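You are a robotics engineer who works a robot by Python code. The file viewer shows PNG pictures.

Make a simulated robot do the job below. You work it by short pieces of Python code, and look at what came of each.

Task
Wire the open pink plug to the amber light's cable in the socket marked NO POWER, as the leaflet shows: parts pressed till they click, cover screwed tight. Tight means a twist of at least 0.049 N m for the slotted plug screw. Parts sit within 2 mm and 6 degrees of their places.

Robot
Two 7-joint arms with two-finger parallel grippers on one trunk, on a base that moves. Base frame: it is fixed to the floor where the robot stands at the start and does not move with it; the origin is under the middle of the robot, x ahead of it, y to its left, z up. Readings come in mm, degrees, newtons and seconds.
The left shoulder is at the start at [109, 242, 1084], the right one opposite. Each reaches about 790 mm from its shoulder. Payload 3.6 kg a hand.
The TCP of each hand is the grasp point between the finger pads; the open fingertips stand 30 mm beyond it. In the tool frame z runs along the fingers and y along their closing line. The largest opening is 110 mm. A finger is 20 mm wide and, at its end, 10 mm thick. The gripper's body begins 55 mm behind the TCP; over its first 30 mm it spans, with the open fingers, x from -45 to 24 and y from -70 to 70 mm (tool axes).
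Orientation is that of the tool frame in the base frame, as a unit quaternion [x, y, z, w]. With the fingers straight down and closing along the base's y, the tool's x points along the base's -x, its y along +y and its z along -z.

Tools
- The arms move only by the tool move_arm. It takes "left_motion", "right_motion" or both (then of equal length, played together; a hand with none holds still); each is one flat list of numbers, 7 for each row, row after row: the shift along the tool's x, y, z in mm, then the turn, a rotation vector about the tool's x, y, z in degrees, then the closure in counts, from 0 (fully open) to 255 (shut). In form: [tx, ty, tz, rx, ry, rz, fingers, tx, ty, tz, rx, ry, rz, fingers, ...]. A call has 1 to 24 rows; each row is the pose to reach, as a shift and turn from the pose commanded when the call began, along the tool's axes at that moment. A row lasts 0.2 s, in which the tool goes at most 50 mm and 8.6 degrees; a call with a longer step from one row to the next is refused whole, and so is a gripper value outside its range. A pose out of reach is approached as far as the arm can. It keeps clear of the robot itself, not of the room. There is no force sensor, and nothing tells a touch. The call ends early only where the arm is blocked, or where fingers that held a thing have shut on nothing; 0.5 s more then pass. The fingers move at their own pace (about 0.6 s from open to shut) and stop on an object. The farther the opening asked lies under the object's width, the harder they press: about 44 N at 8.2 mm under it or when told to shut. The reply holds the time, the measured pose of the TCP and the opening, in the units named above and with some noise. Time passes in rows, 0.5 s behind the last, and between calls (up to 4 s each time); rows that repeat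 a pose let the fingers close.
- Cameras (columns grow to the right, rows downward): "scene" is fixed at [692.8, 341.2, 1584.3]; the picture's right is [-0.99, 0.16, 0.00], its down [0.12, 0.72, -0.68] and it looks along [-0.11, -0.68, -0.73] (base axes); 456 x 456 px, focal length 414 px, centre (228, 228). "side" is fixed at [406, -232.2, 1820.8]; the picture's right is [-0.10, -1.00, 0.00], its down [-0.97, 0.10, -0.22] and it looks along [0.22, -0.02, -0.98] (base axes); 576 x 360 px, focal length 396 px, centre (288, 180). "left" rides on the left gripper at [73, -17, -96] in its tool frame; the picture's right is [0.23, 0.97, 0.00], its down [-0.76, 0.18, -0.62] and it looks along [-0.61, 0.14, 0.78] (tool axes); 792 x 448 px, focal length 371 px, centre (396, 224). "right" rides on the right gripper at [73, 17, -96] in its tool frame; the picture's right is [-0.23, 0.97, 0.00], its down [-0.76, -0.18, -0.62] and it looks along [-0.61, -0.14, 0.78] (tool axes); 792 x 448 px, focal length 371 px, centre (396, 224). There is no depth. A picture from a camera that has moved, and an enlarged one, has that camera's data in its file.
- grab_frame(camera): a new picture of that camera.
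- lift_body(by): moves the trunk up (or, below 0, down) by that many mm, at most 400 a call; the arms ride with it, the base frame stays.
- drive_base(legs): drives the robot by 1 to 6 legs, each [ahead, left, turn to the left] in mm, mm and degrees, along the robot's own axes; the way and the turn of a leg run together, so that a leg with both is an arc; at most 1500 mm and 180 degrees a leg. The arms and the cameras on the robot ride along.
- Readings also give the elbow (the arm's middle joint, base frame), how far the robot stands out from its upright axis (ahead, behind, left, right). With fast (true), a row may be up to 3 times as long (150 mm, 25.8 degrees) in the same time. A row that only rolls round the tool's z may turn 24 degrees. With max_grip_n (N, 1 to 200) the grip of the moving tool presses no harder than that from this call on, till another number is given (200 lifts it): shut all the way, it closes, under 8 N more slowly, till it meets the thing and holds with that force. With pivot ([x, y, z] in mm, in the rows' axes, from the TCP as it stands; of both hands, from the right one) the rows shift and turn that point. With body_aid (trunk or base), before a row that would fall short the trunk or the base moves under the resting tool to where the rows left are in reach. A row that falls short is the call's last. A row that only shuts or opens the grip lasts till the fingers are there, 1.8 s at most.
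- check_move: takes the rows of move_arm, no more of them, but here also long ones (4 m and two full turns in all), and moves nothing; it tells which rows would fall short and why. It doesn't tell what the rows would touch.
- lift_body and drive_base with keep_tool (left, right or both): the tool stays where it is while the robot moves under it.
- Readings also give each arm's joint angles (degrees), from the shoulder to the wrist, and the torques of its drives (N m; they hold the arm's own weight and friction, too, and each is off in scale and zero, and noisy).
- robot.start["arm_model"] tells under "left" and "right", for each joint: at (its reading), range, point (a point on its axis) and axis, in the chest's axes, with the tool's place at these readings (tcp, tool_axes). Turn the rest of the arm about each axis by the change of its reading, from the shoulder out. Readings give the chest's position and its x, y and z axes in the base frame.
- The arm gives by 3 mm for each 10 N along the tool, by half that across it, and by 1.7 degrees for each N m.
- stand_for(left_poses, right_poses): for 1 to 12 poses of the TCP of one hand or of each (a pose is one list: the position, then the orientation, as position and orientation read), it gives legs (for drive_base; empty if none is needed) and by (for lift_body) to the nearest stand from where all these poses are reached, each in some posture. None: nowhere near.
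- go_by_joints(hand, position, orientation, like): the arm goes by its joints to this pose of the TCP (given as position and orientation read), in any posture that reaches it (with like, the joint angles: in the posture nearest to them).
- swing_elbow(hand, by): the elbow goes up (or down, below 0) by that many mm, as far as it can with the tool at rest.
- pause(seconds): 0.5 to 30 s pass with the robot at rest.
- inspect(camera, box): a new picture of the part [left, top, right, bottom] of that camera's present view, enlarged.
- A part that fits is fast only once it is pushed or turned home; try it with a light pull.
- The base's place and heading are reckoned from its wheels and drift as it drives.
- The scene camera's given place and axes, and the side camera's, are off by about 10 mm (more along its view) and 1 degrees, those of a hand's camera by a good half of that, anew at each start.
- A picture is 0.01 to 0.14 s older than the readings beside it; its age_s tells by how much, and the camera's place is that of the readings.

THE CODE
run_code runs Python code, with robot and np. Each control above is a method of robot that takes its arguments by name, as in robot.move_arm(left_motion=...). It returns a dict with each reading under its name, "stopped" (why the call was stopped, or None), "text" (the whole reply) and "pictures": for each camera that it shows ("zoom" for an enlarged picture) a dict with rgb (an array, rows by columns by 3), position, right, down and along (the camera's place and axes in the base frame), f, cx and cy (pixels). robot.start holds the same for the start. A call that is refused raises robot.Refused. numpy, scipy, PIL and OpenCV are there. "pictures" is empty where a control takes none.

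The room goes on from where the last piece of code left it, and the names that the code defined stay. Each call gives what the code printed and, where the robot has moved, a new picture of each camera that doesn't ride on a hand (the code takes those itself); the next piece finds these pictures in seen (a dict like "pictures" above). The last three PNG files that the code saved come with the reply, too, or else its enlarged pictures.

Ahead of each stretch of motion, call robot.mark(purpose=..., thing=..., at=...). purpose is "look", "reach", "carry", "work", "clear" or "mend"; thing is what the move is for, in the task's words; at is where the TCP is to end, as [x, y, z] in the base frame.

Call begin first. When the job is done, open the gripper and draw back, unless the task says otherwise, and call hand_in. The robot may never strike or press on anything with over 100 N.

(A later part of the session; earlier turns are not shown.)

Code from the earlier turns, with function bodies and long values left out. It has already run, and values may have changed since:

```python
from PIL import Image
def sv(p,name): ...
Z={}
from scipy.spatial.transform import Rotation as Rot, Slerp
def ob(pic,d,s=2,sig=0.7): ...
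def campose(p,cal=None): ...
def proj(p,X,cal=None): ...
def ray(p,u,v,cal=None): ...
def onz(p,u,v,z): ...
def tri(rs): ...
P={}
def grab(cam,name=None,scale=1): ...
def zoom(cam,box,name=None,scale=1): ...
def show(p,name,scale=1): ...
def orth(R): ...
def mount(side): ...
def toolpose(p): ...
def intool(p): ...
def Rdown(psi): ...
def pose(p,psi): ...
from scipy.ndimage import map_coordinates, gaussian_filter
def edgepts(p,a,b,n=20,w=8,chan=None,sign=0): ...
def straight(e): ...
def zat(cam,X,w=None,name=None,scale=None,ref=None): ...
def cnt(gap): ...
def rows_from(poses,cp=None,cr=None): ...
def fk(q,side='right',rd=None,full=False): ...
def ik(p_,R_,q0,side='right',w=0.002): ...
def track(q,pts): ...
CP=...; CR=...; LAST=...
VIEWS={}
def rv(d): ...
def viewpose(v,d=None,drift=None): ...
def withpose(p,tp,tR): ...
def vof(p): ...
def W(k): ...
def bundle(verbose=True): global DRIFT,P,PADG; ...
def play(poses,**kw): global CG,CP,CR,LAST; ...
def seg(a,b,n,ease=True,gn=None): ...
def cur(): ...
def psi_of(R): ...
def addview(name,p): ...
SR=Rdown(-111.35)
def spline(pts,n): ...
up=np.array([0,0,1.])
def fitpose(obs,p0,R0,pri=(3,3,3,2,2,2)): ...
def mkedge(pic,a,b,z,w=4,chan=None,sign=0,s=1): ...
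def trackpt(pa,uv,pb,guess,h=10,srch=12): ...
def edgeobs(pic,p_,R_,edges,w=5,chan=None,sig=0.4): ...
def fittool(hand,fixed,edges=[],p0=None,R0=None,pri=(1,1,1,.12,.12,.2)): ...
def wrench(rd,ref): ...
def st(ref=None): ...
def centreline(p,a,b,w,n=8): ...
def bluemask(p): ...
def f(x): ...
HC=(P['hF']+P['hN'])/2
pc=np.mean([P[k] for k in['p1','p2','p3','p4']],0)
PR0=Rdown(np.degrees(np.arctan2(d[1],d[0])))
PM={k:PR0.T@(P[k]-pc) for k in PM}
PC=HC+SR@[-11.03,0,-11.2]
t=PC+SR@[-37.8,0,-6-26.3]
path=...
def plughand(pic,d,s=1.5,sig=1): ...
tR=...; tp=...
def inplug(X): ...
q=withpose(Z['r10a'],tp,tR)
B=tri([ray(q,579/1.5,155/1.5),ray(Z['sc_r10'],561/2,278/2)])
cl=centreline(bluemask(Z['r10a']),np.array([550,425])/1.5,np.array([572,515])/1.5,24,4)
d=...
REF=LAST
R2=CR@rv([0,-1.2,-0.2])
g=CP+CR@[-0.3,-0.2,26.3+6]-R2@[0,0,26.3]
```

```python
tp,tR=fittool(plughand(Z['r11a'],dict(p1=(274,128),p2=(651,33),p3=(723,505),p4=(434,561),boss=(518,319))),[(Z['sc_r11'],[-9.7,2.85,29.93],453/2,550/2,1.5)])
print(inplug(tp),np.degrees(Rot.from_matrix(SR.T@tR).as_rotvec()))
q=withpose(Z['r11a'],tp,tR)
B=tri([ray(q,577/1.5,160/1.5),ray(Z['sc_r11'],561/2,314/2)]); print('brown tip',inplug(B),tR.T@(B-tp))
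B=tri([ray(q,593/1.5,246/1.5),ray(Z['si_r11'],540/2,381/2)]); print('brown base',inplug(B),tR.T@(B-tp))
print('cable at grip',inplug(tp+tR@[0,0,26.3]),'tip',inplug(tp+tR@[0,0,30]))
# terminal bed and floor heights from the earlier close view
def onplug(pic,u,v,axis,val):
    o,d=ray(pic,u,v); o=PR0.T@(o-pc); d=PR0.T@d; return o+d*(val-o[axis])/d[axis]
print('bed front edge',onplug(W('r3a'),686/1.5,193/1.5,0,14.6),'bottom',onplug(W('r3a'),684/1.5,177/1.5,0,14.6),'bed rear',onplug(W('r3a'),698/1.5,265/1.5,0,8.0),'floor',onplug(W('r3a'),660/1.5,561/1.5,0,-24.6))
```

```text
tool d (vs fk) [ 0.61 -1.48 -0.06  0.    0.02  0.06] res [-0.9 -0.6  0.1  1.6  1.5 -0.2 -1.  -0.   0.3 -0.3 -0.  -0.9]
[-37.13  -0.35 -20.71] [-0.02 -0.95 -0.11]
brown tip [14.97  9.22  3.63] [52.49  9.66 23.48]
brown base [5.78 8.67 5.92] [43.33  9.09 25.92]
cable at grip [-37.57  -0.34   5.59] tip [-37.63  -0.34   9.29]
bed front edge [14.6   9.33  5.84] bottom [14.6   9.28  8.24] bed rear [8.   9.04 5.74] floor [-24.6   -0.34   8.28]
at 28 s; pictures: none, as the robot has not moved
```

```python
R2=CR@rv([0,-0.3,0]); g=CP+CR@[0,0,26.3]-R2@[0,0,26.3]
r=play(seg(cur(),(g-up*2,R2,255),2,ease=False)); st(REF)
Z['r12a']=zoom('right',[200,0,590,220],'a.png',1.5)
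R2=CR@rv([0,0.6,0]); g=CP+CR@[0,0,26.3]-R2@[0,0,26.3]; g[2]=875.4
r=play(seg(cur(),(g,R2,255),3)); st(REF)
Z['r13a']=zoom('right',[200,0,590,220],'b.png',1.5)
Z['sc_r13']=zat('scene',PC+SR@[-30,0,0],name='c.png')
for n,uv in dict(boss=(518,319),sh=(545,408),wb=(420,290),bb=(594,250)).items():
    uv=np.array(uv)/1.5; print(n,[trackpt(Z['r11a'],uv,Z[k],uv,12)[0]-uv for k in('r12a','r13a')])
```

```text
t 28.4 stopped None cmd [ 635.11 -322.97  868.84] err [-0.21 -1.13  2.96] rot [0.17 0.64 0.04] gap 4.3 
   q [72.2, 76.0, -57.2, 113.7, -133.9, 114.6, 108.7] tau [5.38, 1.31, 4.1, 0.35, 1.05, 0.12, 0.01]
   fk [ 633.8  -322.87  873.33] fk-cmd (tool) [ 0.26  1.26 -4.5 ] F [-4.94  1.74 10.31]
t 29.6 stopped None cmd [ 635.21 -322.71  875.4 ] err [1.29 0.91 0.6 ] rot [-0.25  0.04  0.04] gap 4.3 
   q [72.8, 75.8, -57.1, 113.6, -133.8, 115.5, 108.4] tau [8.94, 4.69, 7.02, -0.74, 0.2, 0.05, -0.1]
   fk [ 635.97 -320.94  876.26] fk-cmd (tool) [-1.94 -0.06 -0.83] F [-0.4  -0.06  0.22]
boss [array([-0.82,  5.28]), array([-1.48, -7.09])]
sh [array([-0.2 ,  1.66]), array([-0.11,  1.54])]
wb [array([-0.53,  2.7 ]), array([-0.95,  1.88])]
bb [array([-0.15,  2.32]), array([-0.02,  1.53])]
at 30 s; pictures: scene, side, a.png, b.png, c.png
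```

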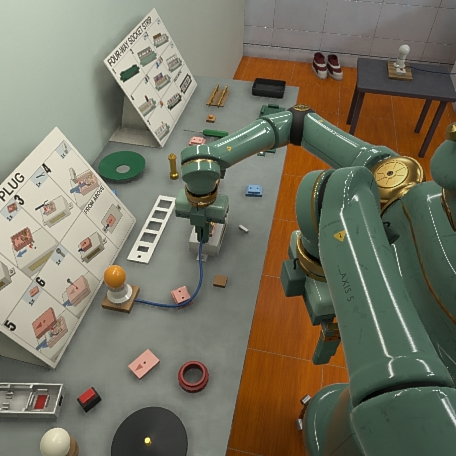

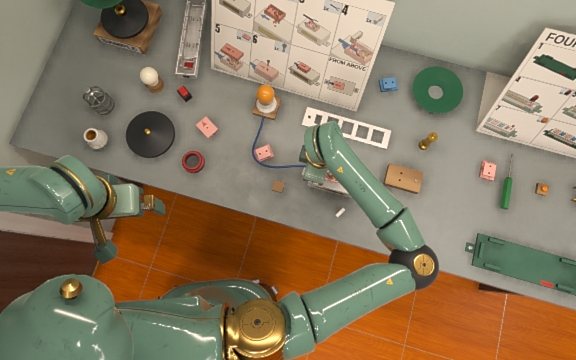

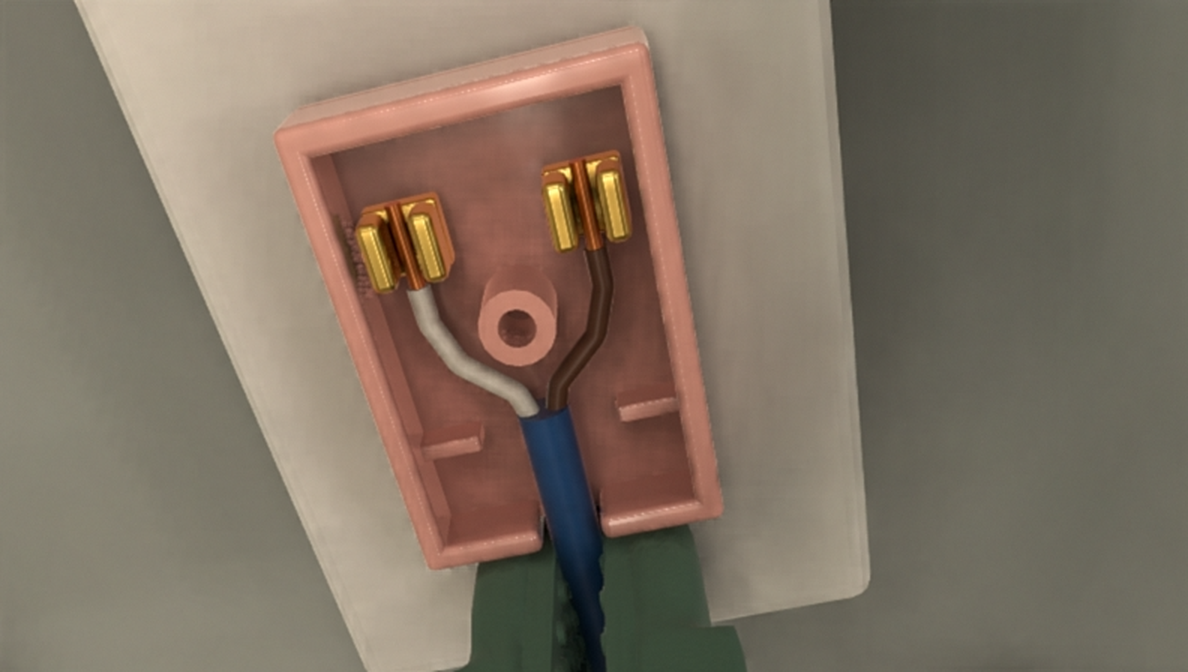

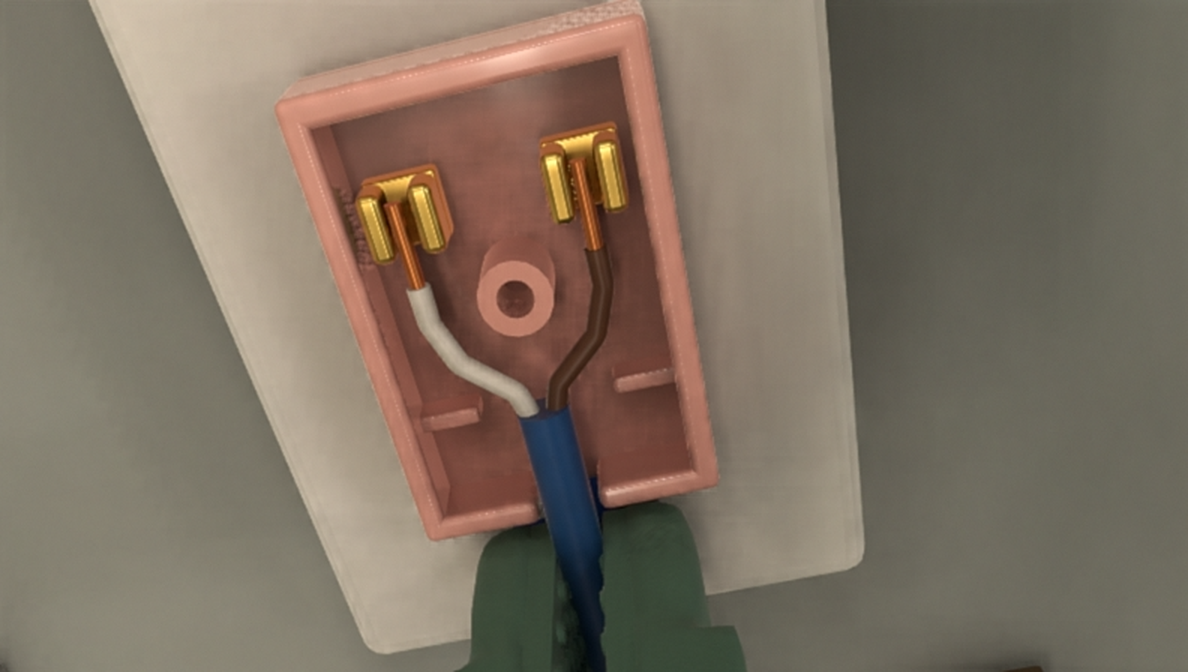

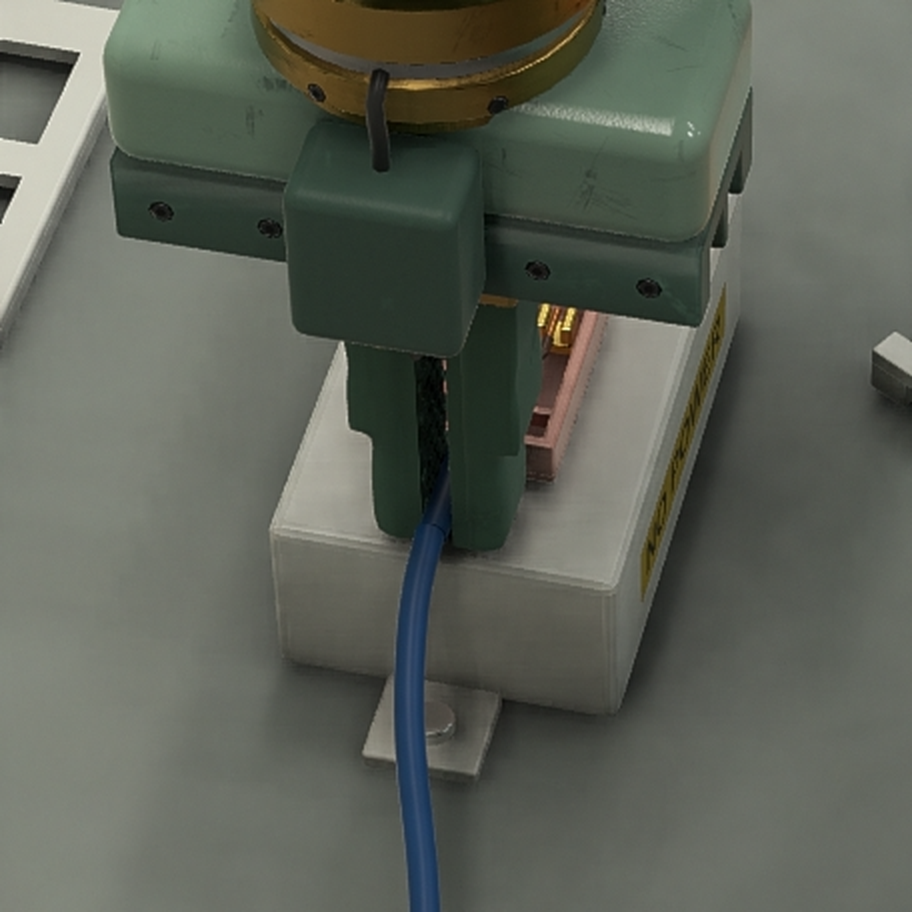

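```python
def crop(p,box,s):
    return Image.fromarray(np.asarray(p['rgb']).astype(np.uint8)).crop(box).resize(((box[2]-box[0])*s,(box[3]-box[1])*s),Image.BICUBIC)
def row(ims,name):
    o=Image.new('RGB',(sum(i.width for i in ims),max(i.height for i in ims)));x=0
    for i in ims:o.paste(i,(x,0));x+=i.width
    o.save(name)
row([crop(Z[k],(260,130,310,200),8) for k in('sc_r10','sc_r11','sc_r13')],'a.png')
Z['si_r13']=zat('side',HC)
row([crop(Z[k],(240,140,305,220),6) for k in('si_r10','si_r11','si_r13')],'b.png')
Z['l1']=grab('left','c.png',1.5)
```

```text
at 30 s; pictures: a.png, b.png, c.png
```

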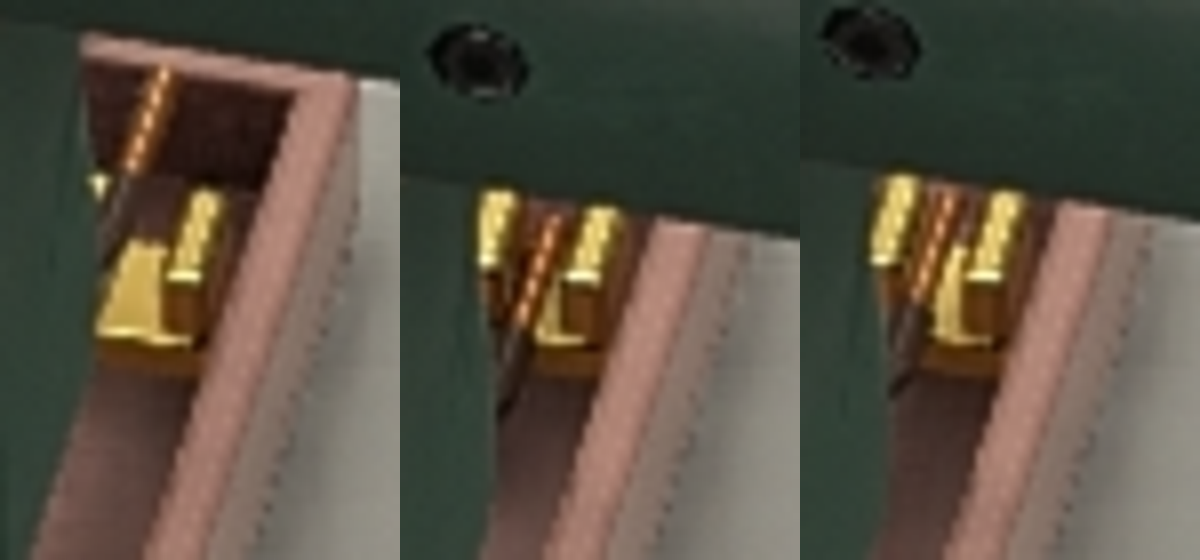

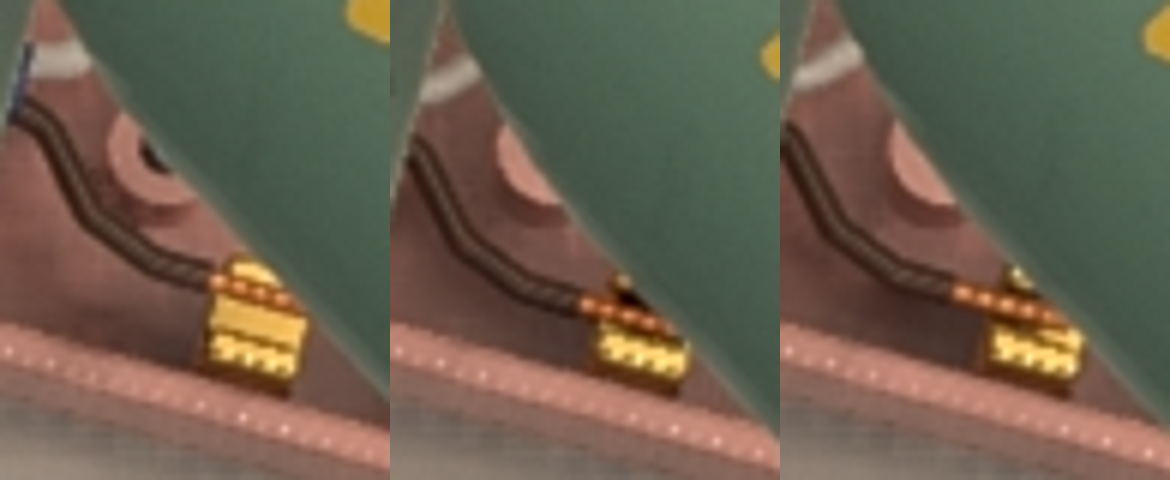

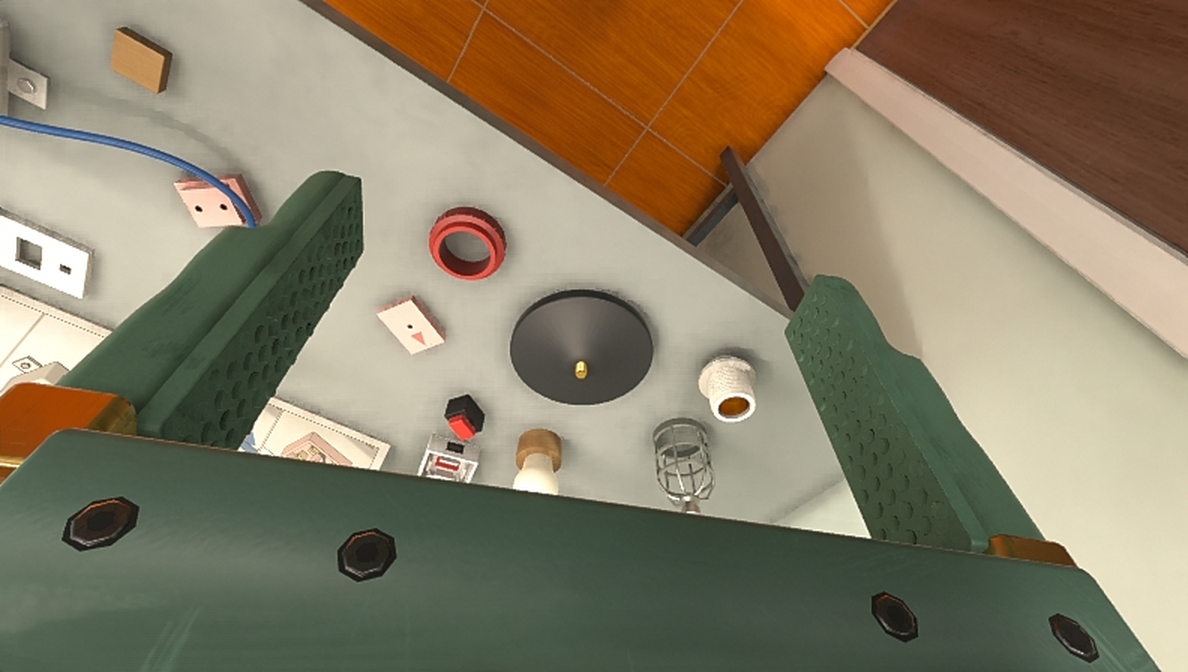

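```python
TP={}
TP['r13']=fittool(plughand(Z['r13a'],dict(p1=(274,106),p2=(646,11),p3=(720,485),p4=(431,541),boss=(515,298.5))),[(Z['sc_r13'],[-9.7,2.85,29.93],452/2,547/2,1.5)])
TP['r11']=(tp,tR)
TP['r10']=(PC+SR@[-36.81,0.17,-31.37],SR@rv([-0.01,0.11,-0.06]))
for k,sc,si,h,sct,ht in [('r10',(276.25,151.5),(275,186.8),(595,242),(260+165/8,130+68/8),(579,155)),('r11',(275.1,170.6),(271.7,190.7),(593,246),(260+155/8,130+215/8),(577,160)),('r13',(274.5,167.75),(268.7,188.7),(594,248),(260+149/8,130+193/8),(577,161))]:
    a,b=TP[k]; q=withpose(Z[k+'a'],a,b)
    rs=[ray(q,h[0]/1.5,h[1]/1.5),ray(Z['sc_'+k],*sc),ray(Z['si_'+k],*si)]
    B=tri(rs); T=tri([ray(q,ht[0]/1.5,ht[1]/1.5),ray(Z['sc_'+k],*sct)])
    print(k,'tool',inplug(a),np.degrees(Rot.from_matrix(SR.T@b).as_rotvec()),'\n   base',inplug(B),b.T@(B-a),'fixed only',inplug(tri(rs[1:])),'tip',inplug(T),b.T@(T-a))
# bed rear edge, from scene and hand
q=withpose(Z['r10a'],*TP['r10'])
o,d=ray(W('r3a'),698/1.5,265/1.5); o=PC+SR@PR0.T@(o-pc); d=SR@PR0.T@d
print('bed rear',inplug(tri([(o,d),ray(Z['sc_r10'],260+128/8,130+332/8)])))
o,d=ray(W('r3a'),686/1.5,191/1.5); o=PC+SR@PR0.T@(o-pc); d=SR@PR0.T@d
print('bed front',inplug(tri([(o,d),ray(Z['sc_r10'],260+152/8,130+242/8)])))
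zoom('right',[300,30,432,105],'a.png',1.5)
zoom('right',[320,100,452,175],'b.png',1.5)
p=zoom('side',[325,25,385,62]); crop(p,(250,150,560,355),4).save('c.png')
```

```text
tool d (vs fk) [ 1.09 -0.02  0.14 -0.    0.02  0.04] res [-1.4 -0.4  0.3  1.8  0.7 -0.2 -0.4  0.1  0.3 -0.7 -0.2 -0.8]
r10 tool [-36.81   0.17 -31.37] [-0.01  0.11 -0.06] 
   base [ 7.15  9.75 -7.24] [43.91  9.63 24.22] fixed only [ 6.75 10.02 -7.91] tip [15.73  9.63 -6.49] [52.48  9.51 24.98]
r11 tool [-37.13  -0.35 -20.71] [-0.02 -0.95 -0.11] 
   base [6.53 9.09 3.32] [44.04  9.52 23.3 ] fixed only [6.38 9.34 3.01] tip [14.94  8.99  3.61] [52.45  9.43 23.46]
r13 tool [-38.53  -0.28 -23.06] [-0.06 -0.87 -0.13] 
   base [5.09 9.3  0.23] [43.95  9.65 22.63] fixed only [ 4.81  9.61 -0.28] tip [13.62  9.06  0.65] [52.48  9.43 22.92]
bed rear [8.22 9.13 5.43]
bed front [14.88  9.11  5.59]
at 30 s; pictures: a.png, b.png, c.png
```

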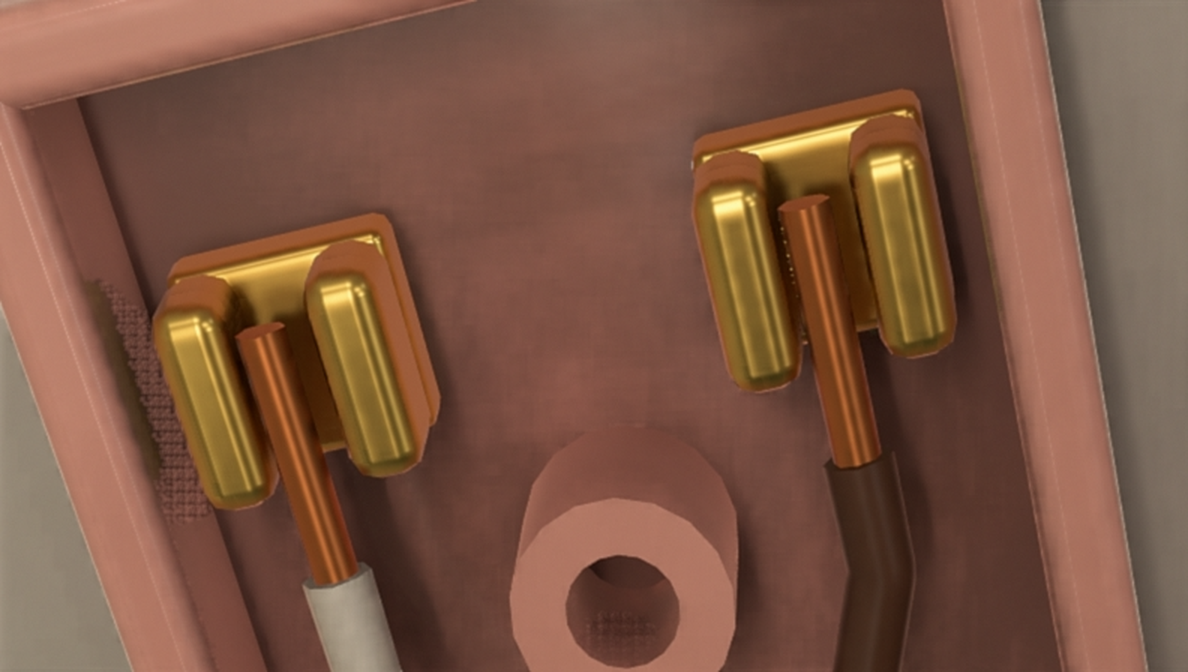

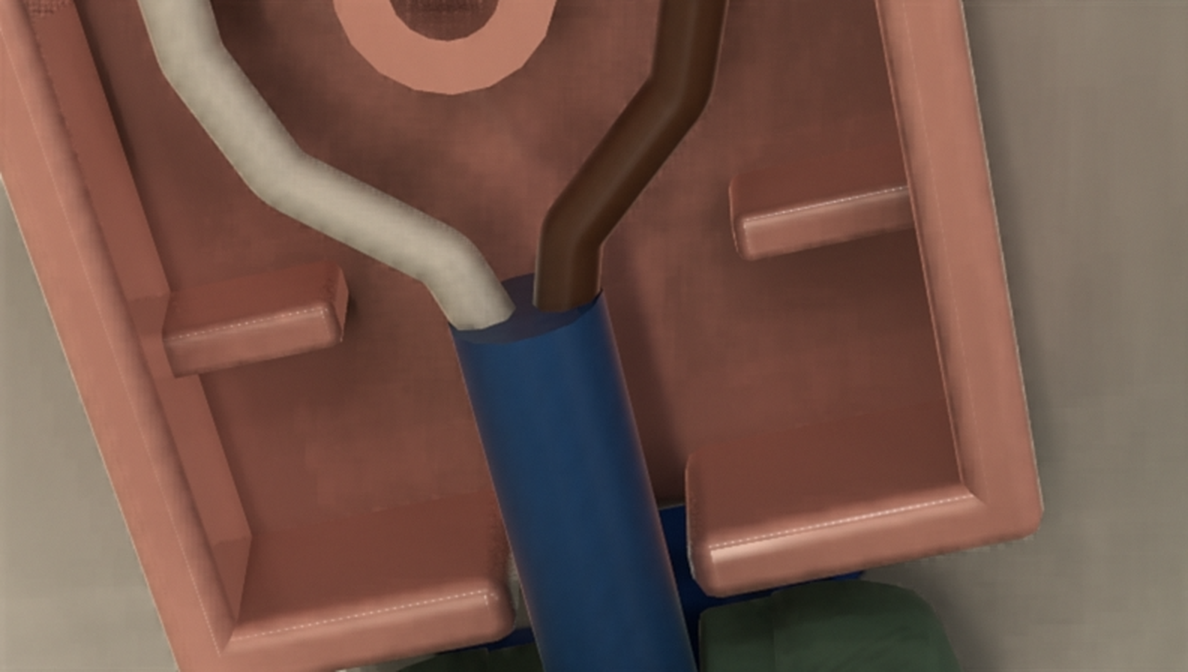

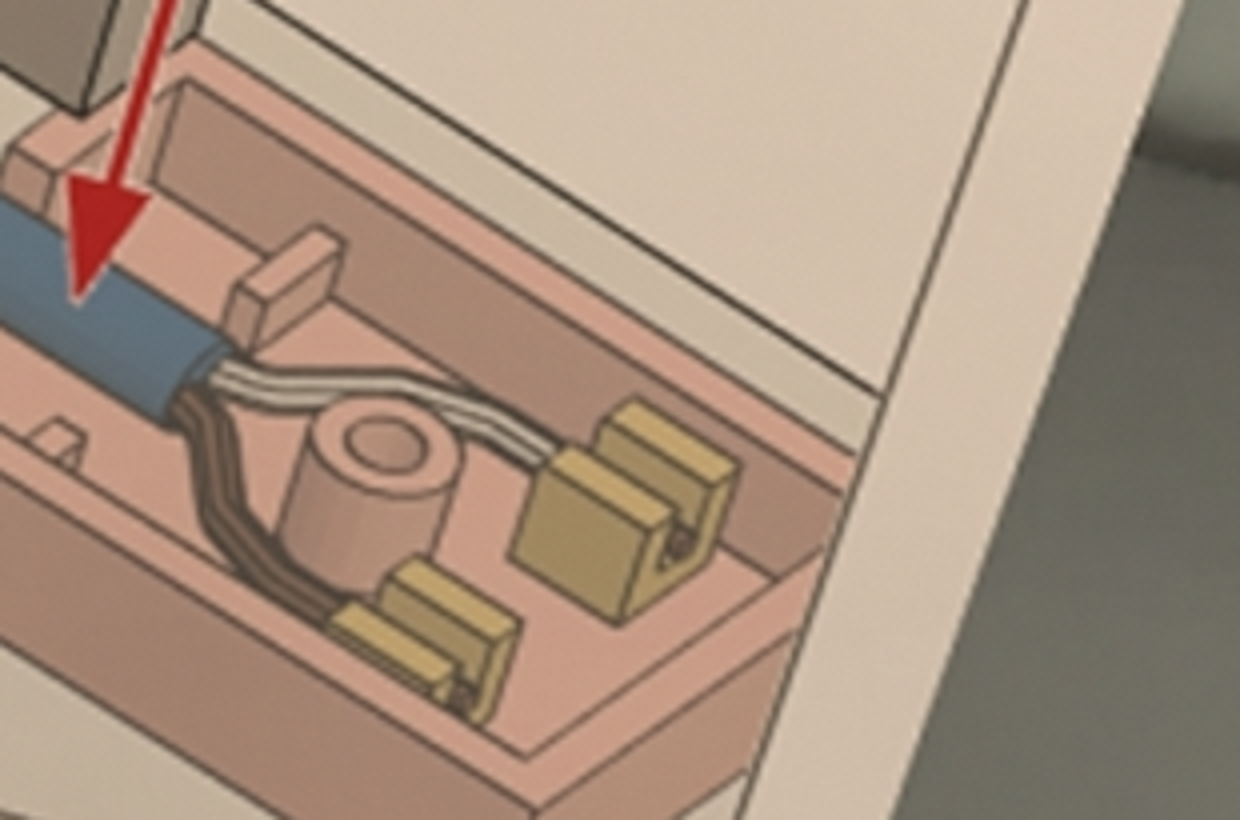

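```python
TP['r8']=viewpose(VIEWS['r8'])
ims=[]
for k,uv in [('r8',(420,639)),('r10',(434,489)),('r11',(434,527)),('r13',(433,524))]:
    a,b=TP[k]; p=Z['sc_'+k]; im=np.asarray(p['rgb']).astype(float)[...,2]
    u=uv[0]/2; vs=np.arange(uv[1]/2-3,uv[1]/2+3,.05); pr=np.mean([map_coordinates(im,[vs-.5+0.1*du,vs*0+u+du-.5],order=3) for du in(-2,-1,0,1,2)],0); v=vs[pr.argmin()]
    o,d=ray(p,u,v); o=b.T@(o-a); d=b.T@d; X=o+d*(-14.45-o[0])/d[0]; print(k,v*2,X,inplug(a+b@X))
    ims.append(crop(p,(int(u)-18,int(v)-35,int(u)+18,int(v)+25),8))
row(ims,'a.png')
for k in('r10','r11','r12','r13'):
    cl=centreline(bluemask(Z[k+'a']),np.array([550,430])/1.5,np.array([556,455])/1.5,22,4)
```

```text
r8 638.6000000000013 [-14.45   0.5   31.65] [-159.53   72.51   37.68]
r10 487.20000000000095 [-14.45   0.27  18.99] [-51.22   0.45 -12.36]
r11 527.2000000000014 [-14.45   0.54  19.59] [-51.91   0.23  -1.36]
r13 518.0 [-14.45   0.77  17.68] [-53.25   0.53  -5.6 ]
width [31.6 31.5 31.5 31.3]
width [30.9 30.8 30.8 30.6]
width [31.1 30.8 30.5 30.4]
width [31.6 31.3 31.1 31.2]
at 30 s; pictures: a.png
```

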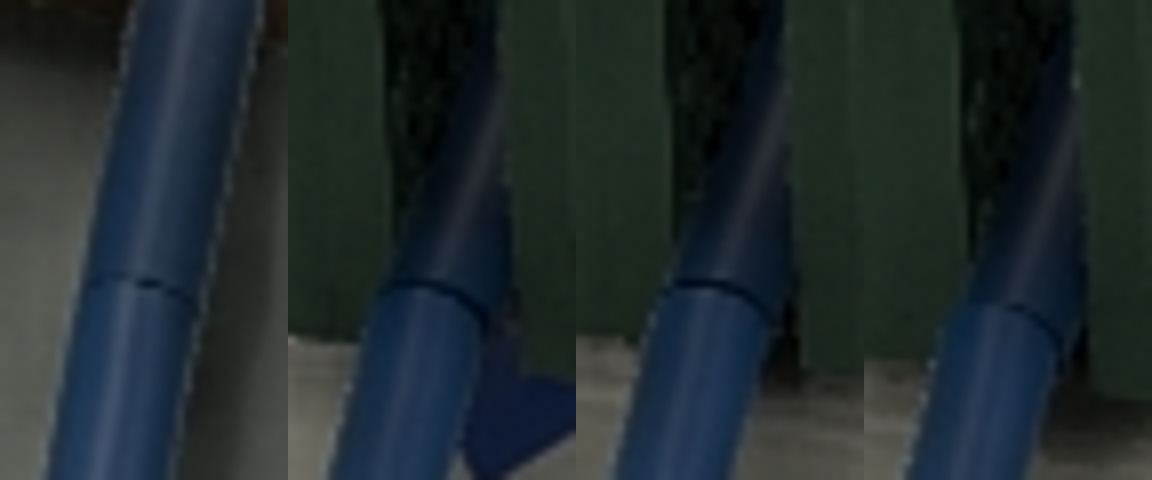

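```python
robot.mark(purpose='work',thing="amber light's cable into the plug",at=[635,-322.5,872])
R2=CR@rv([0,0.95,0]); g=CP+CR@[0.3,0,23.7]-R2@[0,0,23.7]
a=(np.array([g[0],g[1],883.]),R2,255); b=(np.array([g[0],g[1],867.6]),R2,255)
r=play(seg(cur(),a,2)+seg(a,b,5)); st(REF)
Z['r14a']=zoom('right',[200,0,590,220],'a.png',1.5)
Z['sc_r14']=zat('scene',PC+SR@[-30,0,0],name='b.png')
Z['si_r14']=zat('side',HC)
row([crop(Z[k],(260,130,310,200),8) for k in('sc_r11','sc_r14')]+[crop(Z['si_r14'],(240,140,305,220),6)],'c.png')
```

```text
t 31.2 stopped None cmd [ 635.24 -322.63  867.6 ] err [ 0.16 -0.87  4.5 ] rot [ 0.16 -0.08  0.2 ] gap 4.3 
   q [72.4, 75.6, -57.4, 113.7, -135.0, 115.6, 108.6] tau [5.86, 2.94, 3.91, 0.39, 0.83, 0.34, -0.13]
   fk [ 634.14 -322.94  873.43] fk-cmd (tool) [ 0.69  0.91 -5.83] F [-2.48  2.21  8.98]
at 31 s; pictures: scene, side, a.png, b.png, c.png
```

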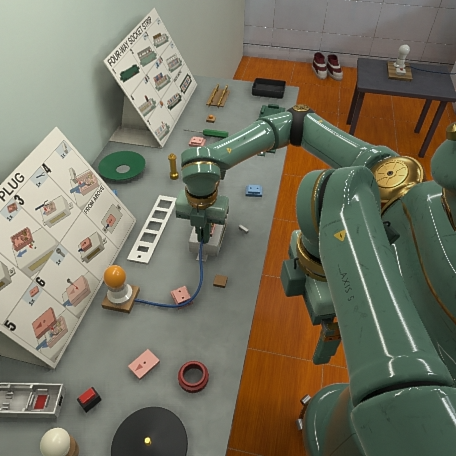

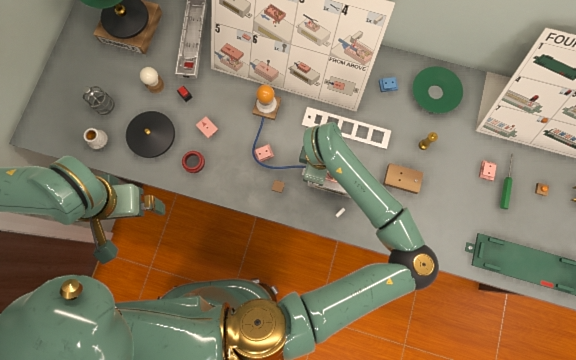

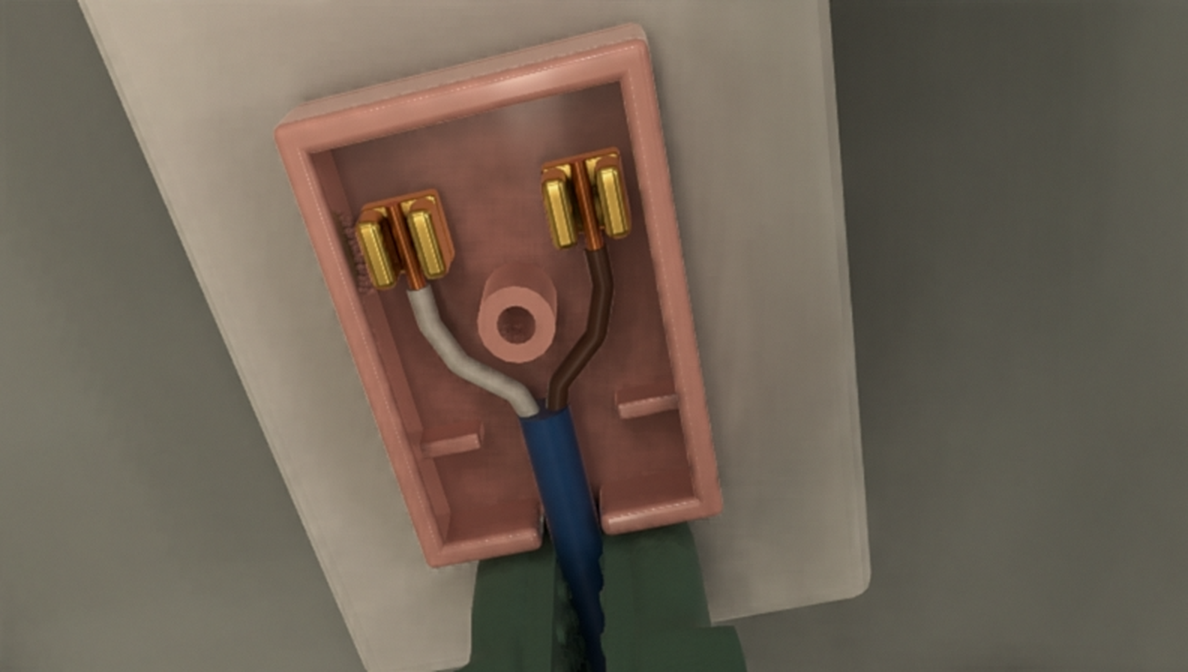

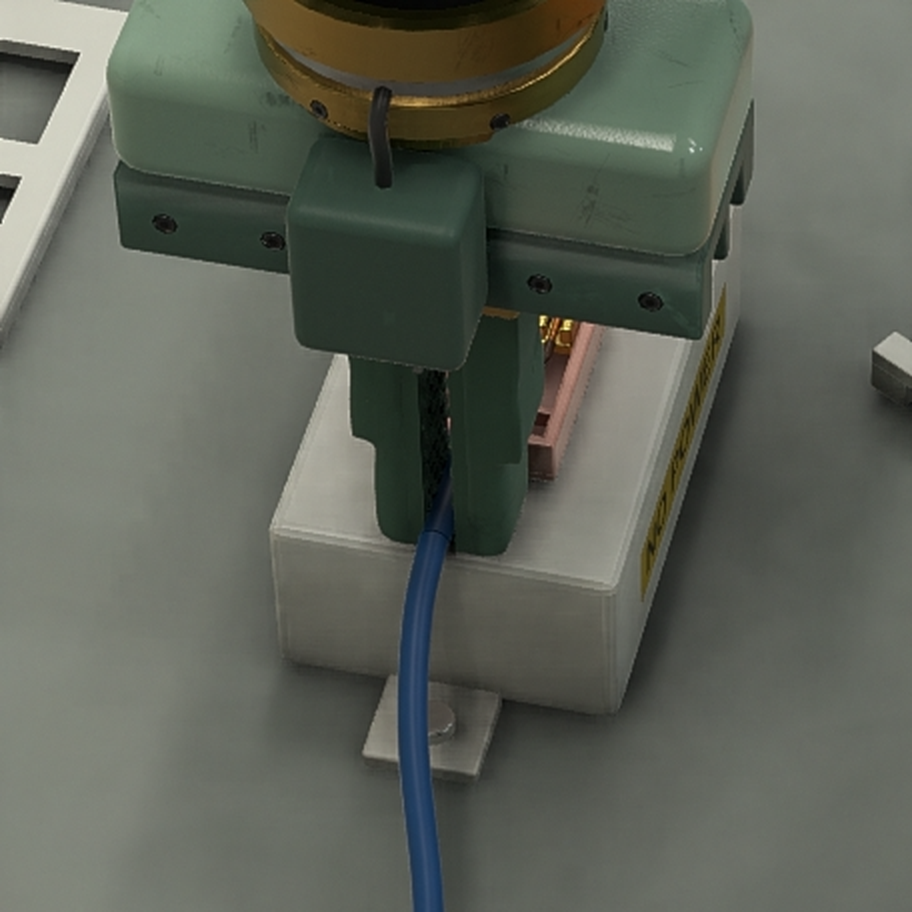

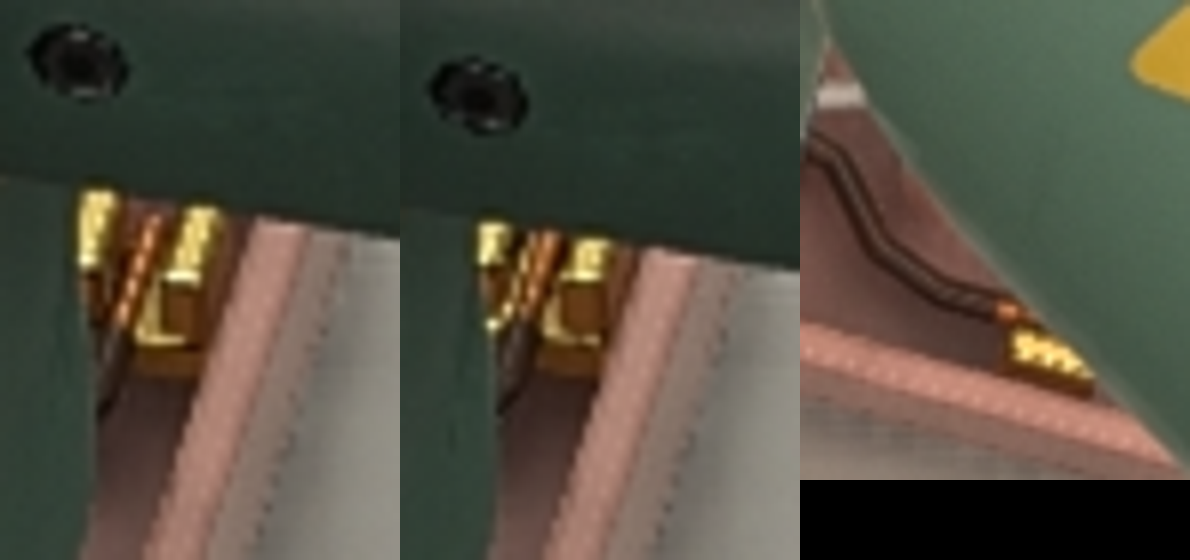

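```python
TP['r14']=fittool(plughand(Z['r14a'],dict(p1=(273,132),p2=(650,37),p3=(723,511),p4=(431,567),boss=(516.5,324))),[(Z['sc_r14'],[-9.7,2.85,29.93],455/2,554/2,1.5)])
a,b=TP['r14']; print(inplug(a),np.degrees(Rot.from_matrix(SR.T@b).as_rotvec()),'tip',inplug(a+b@[0,0,30]))
q=withpose(Z['r14a'],a,b)
rs=[ray(q,594/1.5,248/1.5),ray(Z['sc_r14'],260+124/8,130+318/8),ray(Z['si_r14'],240+197/6,140+309/6)]
B=tri(rs); print('base',inplug(B),b.T@(B-a))
o,d=ray(Z['sc_r14'],435/2,531/2); o=b.T@(o-a); d=b.T@d; X=o+d*(-14.45-o[0])/d[0]; print(X,inplug(a+b@X))
zoom('right',[300,30,432,105],'a.png',1.5)
zoom('right',[320,110,452,185],'b.png',1.5)
crop(Z['sc_r14'],(175,215,290,300),8).save('c.png')
```

```text
tool d (vs fk) [-0.07 -0.78  0.7  -0.01  0.    0.  ] res [-0.7 -0.7 -0.3  1.9  1.   0.1 -0.2 -0.   0.3 -0.6 -0.  -1.4]
[-37.17  -0.07 -19.68] [ 0.1   0.03 -0.14] tip [-37.15  -0.12  10.32]
base [6.93 9.3  3.13] [44.06  9.52 22.81]
[-14.45   0.37  19.75] [-51.6    0.3    0.08]
at 31 s; pictures: a.png, b.png, c.png
```

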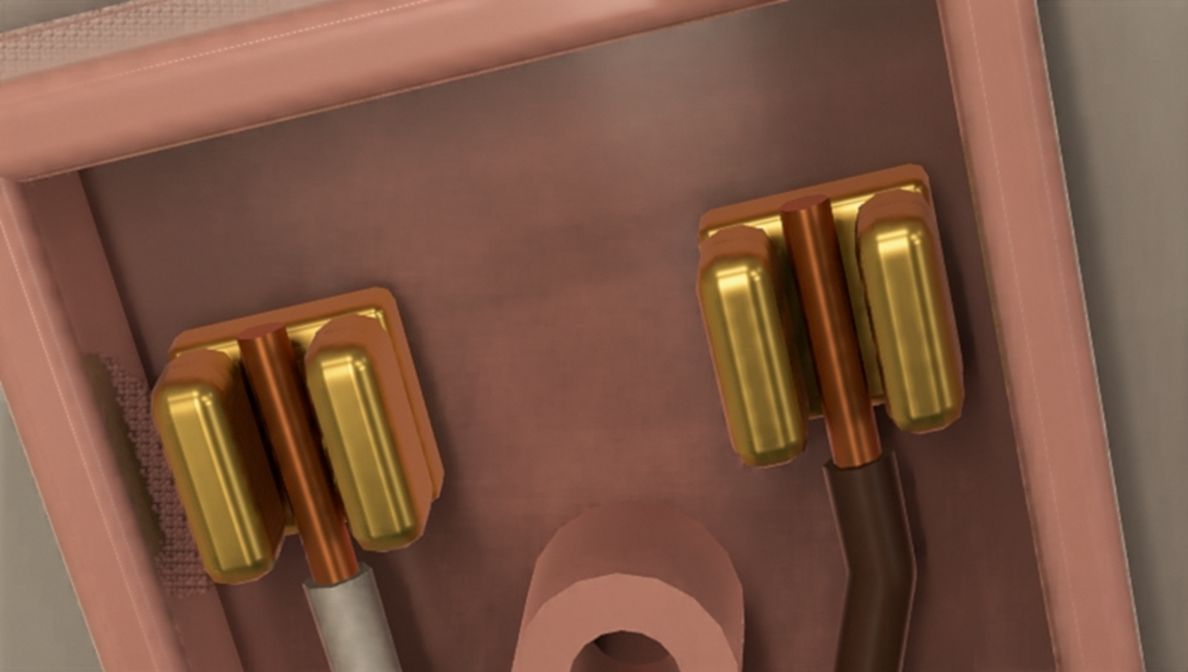

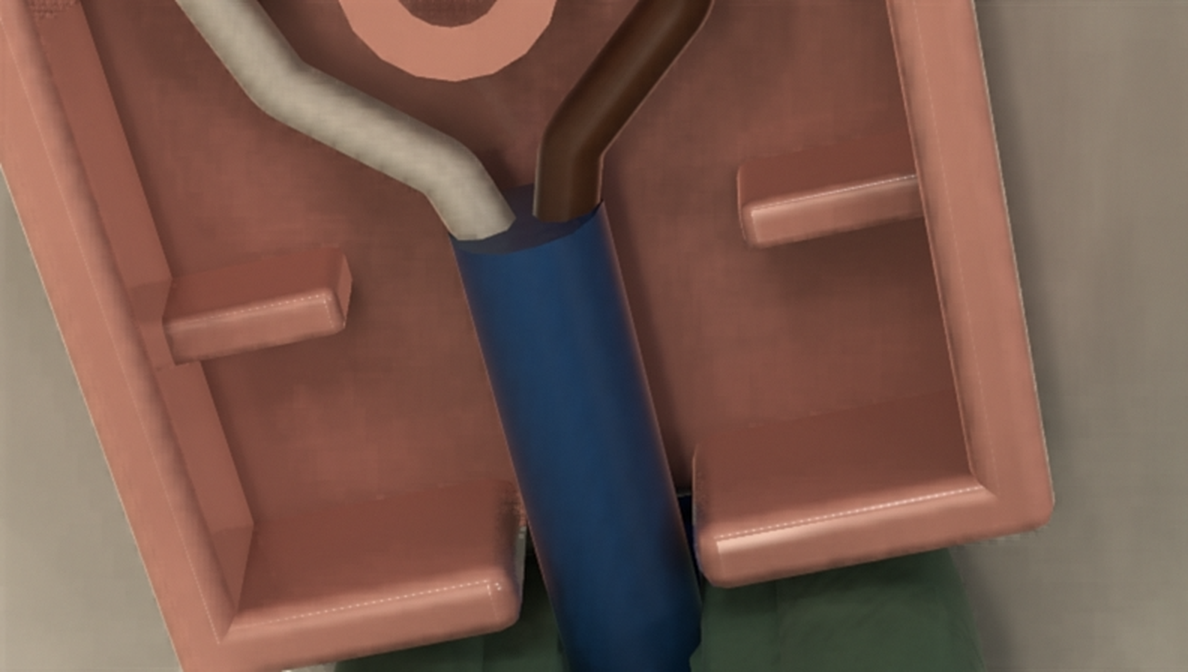

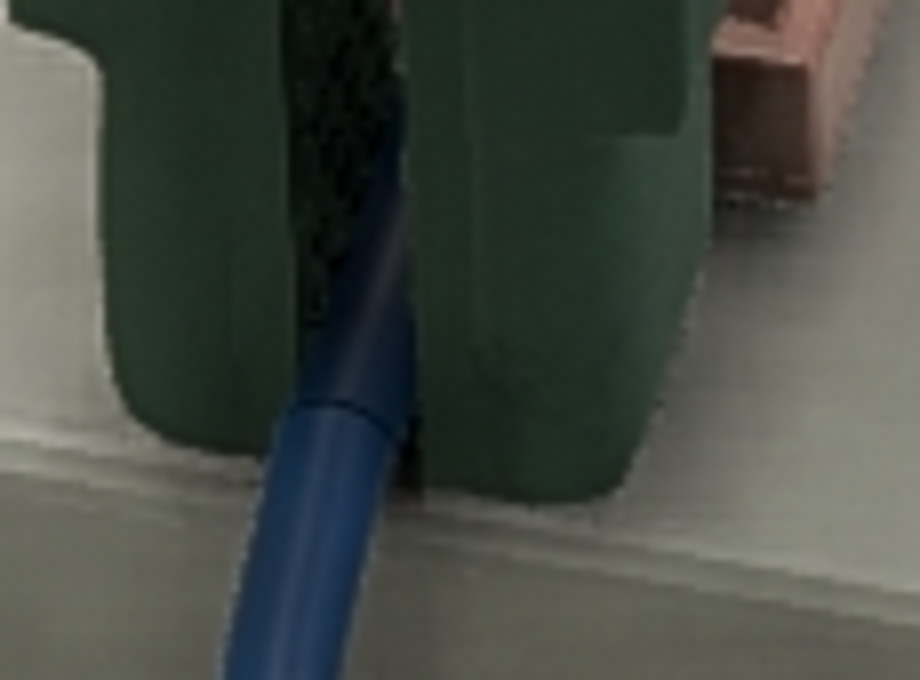

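```python
r=play(seg(cur(),(np.array([CP[0]-0.2,CP[1]-0.5,873.9]),CR,255),3)); st(REF)
Z['r15a']=zoom('right',[200,0,590,220],'a.png',1.5)
Z['sc_r15']=zat('scene',PC+SR@[-30,0,0],name='b.png')
for n,uv in dict(boss=(516.5,324),sh=(545,410),wb=(420,292),bb=(594,252)).items():
    uv=np.array(uv)/1.5; print(n,trackpt(Z['r14a'],uv,Z['r15a'],uv,12)[0]-uv)
for uv in [(270,142),(217.5,265.5),(250,272)]: print(trackpt(Z['sc_r14'],uv,Z['sc_r15'],uv,10)[0]-uv)
```

```text
t 32.0 stopped None cmd [ 635.04 -323.13  873.9 ] err [ 0.16 -0.67 -1.4 ] rot [-0.06 -0.37  0.04] gap 4.3 
   q [72.5, 75.8, -57.3, 113.8, -134.5, 115.7, 108.4] tau [10.78, 4.68, 8.79, -0.75, 0.05, -0.1, -0.08]
   fk [ 633.74 -323.15  872.41] fk-cmd (tool) [0.49 1.2  1.49] F [-0.58 -0.92 -4.74]
boss [-1.27 -0.04]
sh [ 0.01 -0.04]
wb [-0.02  0.04]
bb [-0.09  0.37]
[ 0.94 -2.02]
[ 0.82 -1.08]
[ 0.88 -0.57]
at 32 s; pictures: scene, side, a.png, b.png
```

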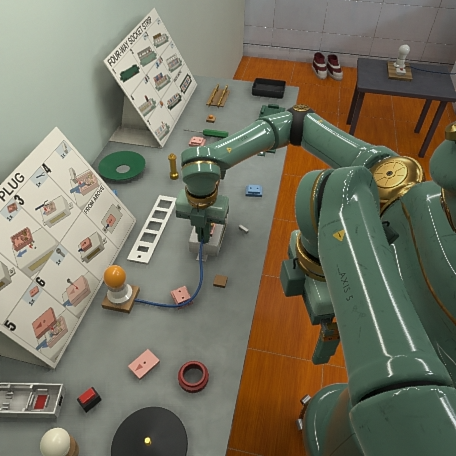

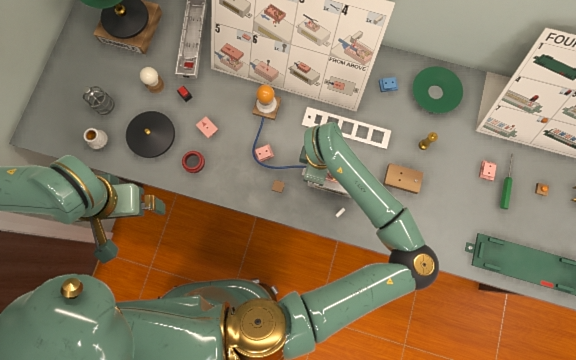

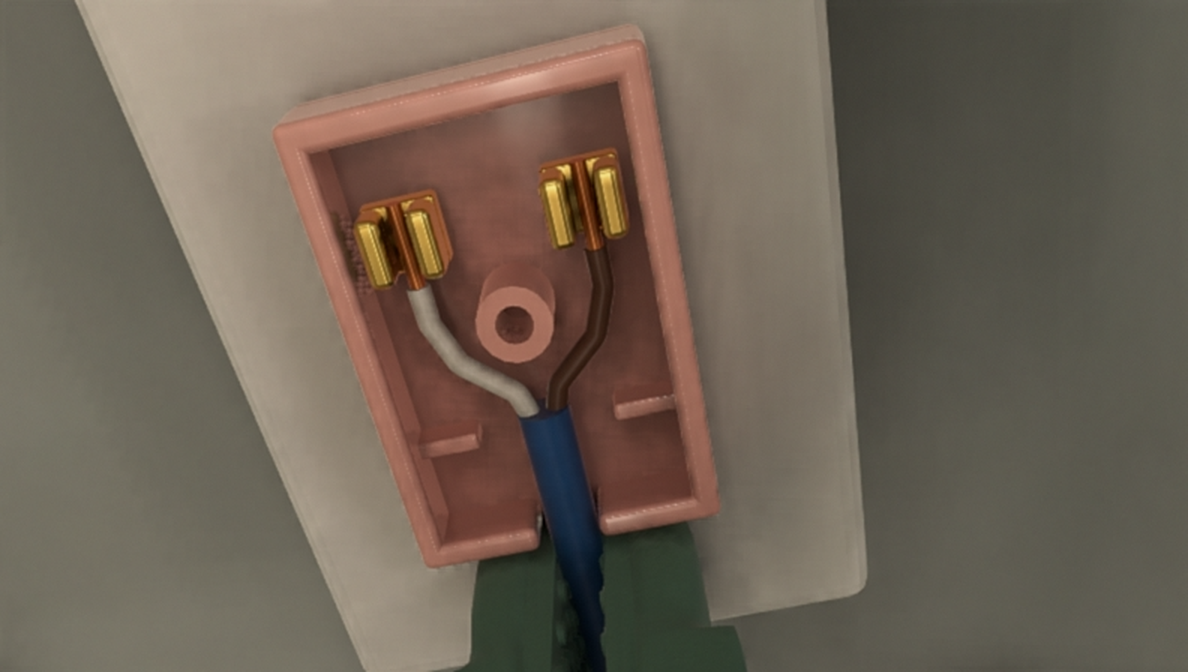

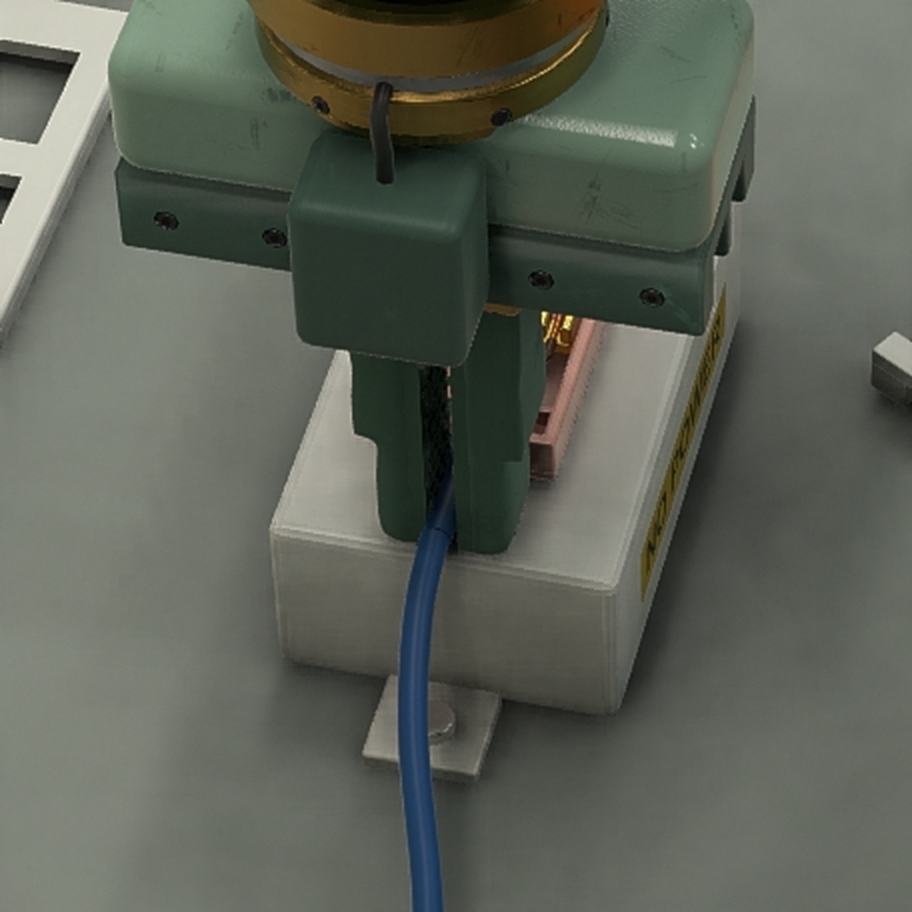

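```python
robot.mark(purpose='clear',thing="amber light's cable",at=[635,-323,895])
n0=(np.array([CP[0]+.2,CP[1]+.5,873.3]),CR,cnt(18))
r=play([n0,n0,(n0[0]+up*4,CR,cnt(18))]); st(REF)
Z['r16a']=zoom('right',[200,0,590,220],'c.png',1.5)
gc=np.mean([P[k] for k in('g1','g2','g3','g4')],0); d=P['g1']+P['g2']-P['g3']-P['g4']; psi_g=np.degrees(np.arctan2(d[1],d[0]))-90; Rg=Rdown(psi_g); print(gc,psi_g,np.linalg.norm(d)/2)
g=gc+up*28
robot.mark(purpose='reach',thing='cord grip',at=g.tolist())
path=spline([cur(),(CP+up*18,CR,cnt(20)),(np.array([585,-345,900.]),Rdown(-126),cnt(32)),(np.array([g[0]+6,g[1]+2,880]),Rg,cnt(37)),(g+up*5,Rg,cnt(37))],11)
print(np.array([p[0] for p in path]))
r=play(path); st()
Z['r17']=grab('right'); addview('r17',Z['r17'])
Z['r17a']=zoom('right',[300,130,490,237],'a.png',1.5)
Z['sc_r17']=zat('scene',(gc+PC)/2,name='b.png')
```

```text
t 33.1 stopped None cmd [ 635.24 -322.63  877.3 ] err [-0.14  0.03 -0.6 ] rot [-0.13  0.14  0.04] gap 18.5 
   q [73.5, 75.4, -57.4, 113.8, -135.3, 117.3, 107.9] tau [8.94, 4.82, 6.71, -0.43, 0.16, 0.18, -0.19]
   fk [ 634.69 -321.95  877.9 ] fk-cmd (tool) [-0.43  0.76 -0.6 ] F [0.34 0.36 0.37]
[ 526.54 -376.3   810.84] -142.1658543002029 27.381412364484827
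[[ 635.24 -322.63  887.03]
 [ 635.24 -322.63  895.04]
 [ 627.99 -325.71  897.57]
 [ 607.58 -334.58  899.34]
 [ 585.24 -344.88  900.  ]
 [ 564.42 -356.21  896.96]
 [ 544.16 -367.98  889.49]
 [ 532.77 -374.21  880.45]
 [ 529.15 -375.45  869.32]
 [ 527.1  -376.12  855.95]
 [ 526.54 -376.3   843.84]]
t 35.8 stopped None cmd [ 526.54 -376.3   843.84] err [0.66 0.8  2.26] rot [ 0.    0.   -0.09] gap 35.6 
   q [64.2, 101.7, -65.2, 128.0, -118.8, 87.7, 145.1] tau [4.23, 7.49, 5.99, -0.73, 0.24, 0.18, -0.1]
   fk [ 525.33 -375.94  844.59] fk-cmd (tool) [ 0.74  1.02 -0.75] F
at 36 s; pictures: scene, side, c.png, a.png, b.png
```

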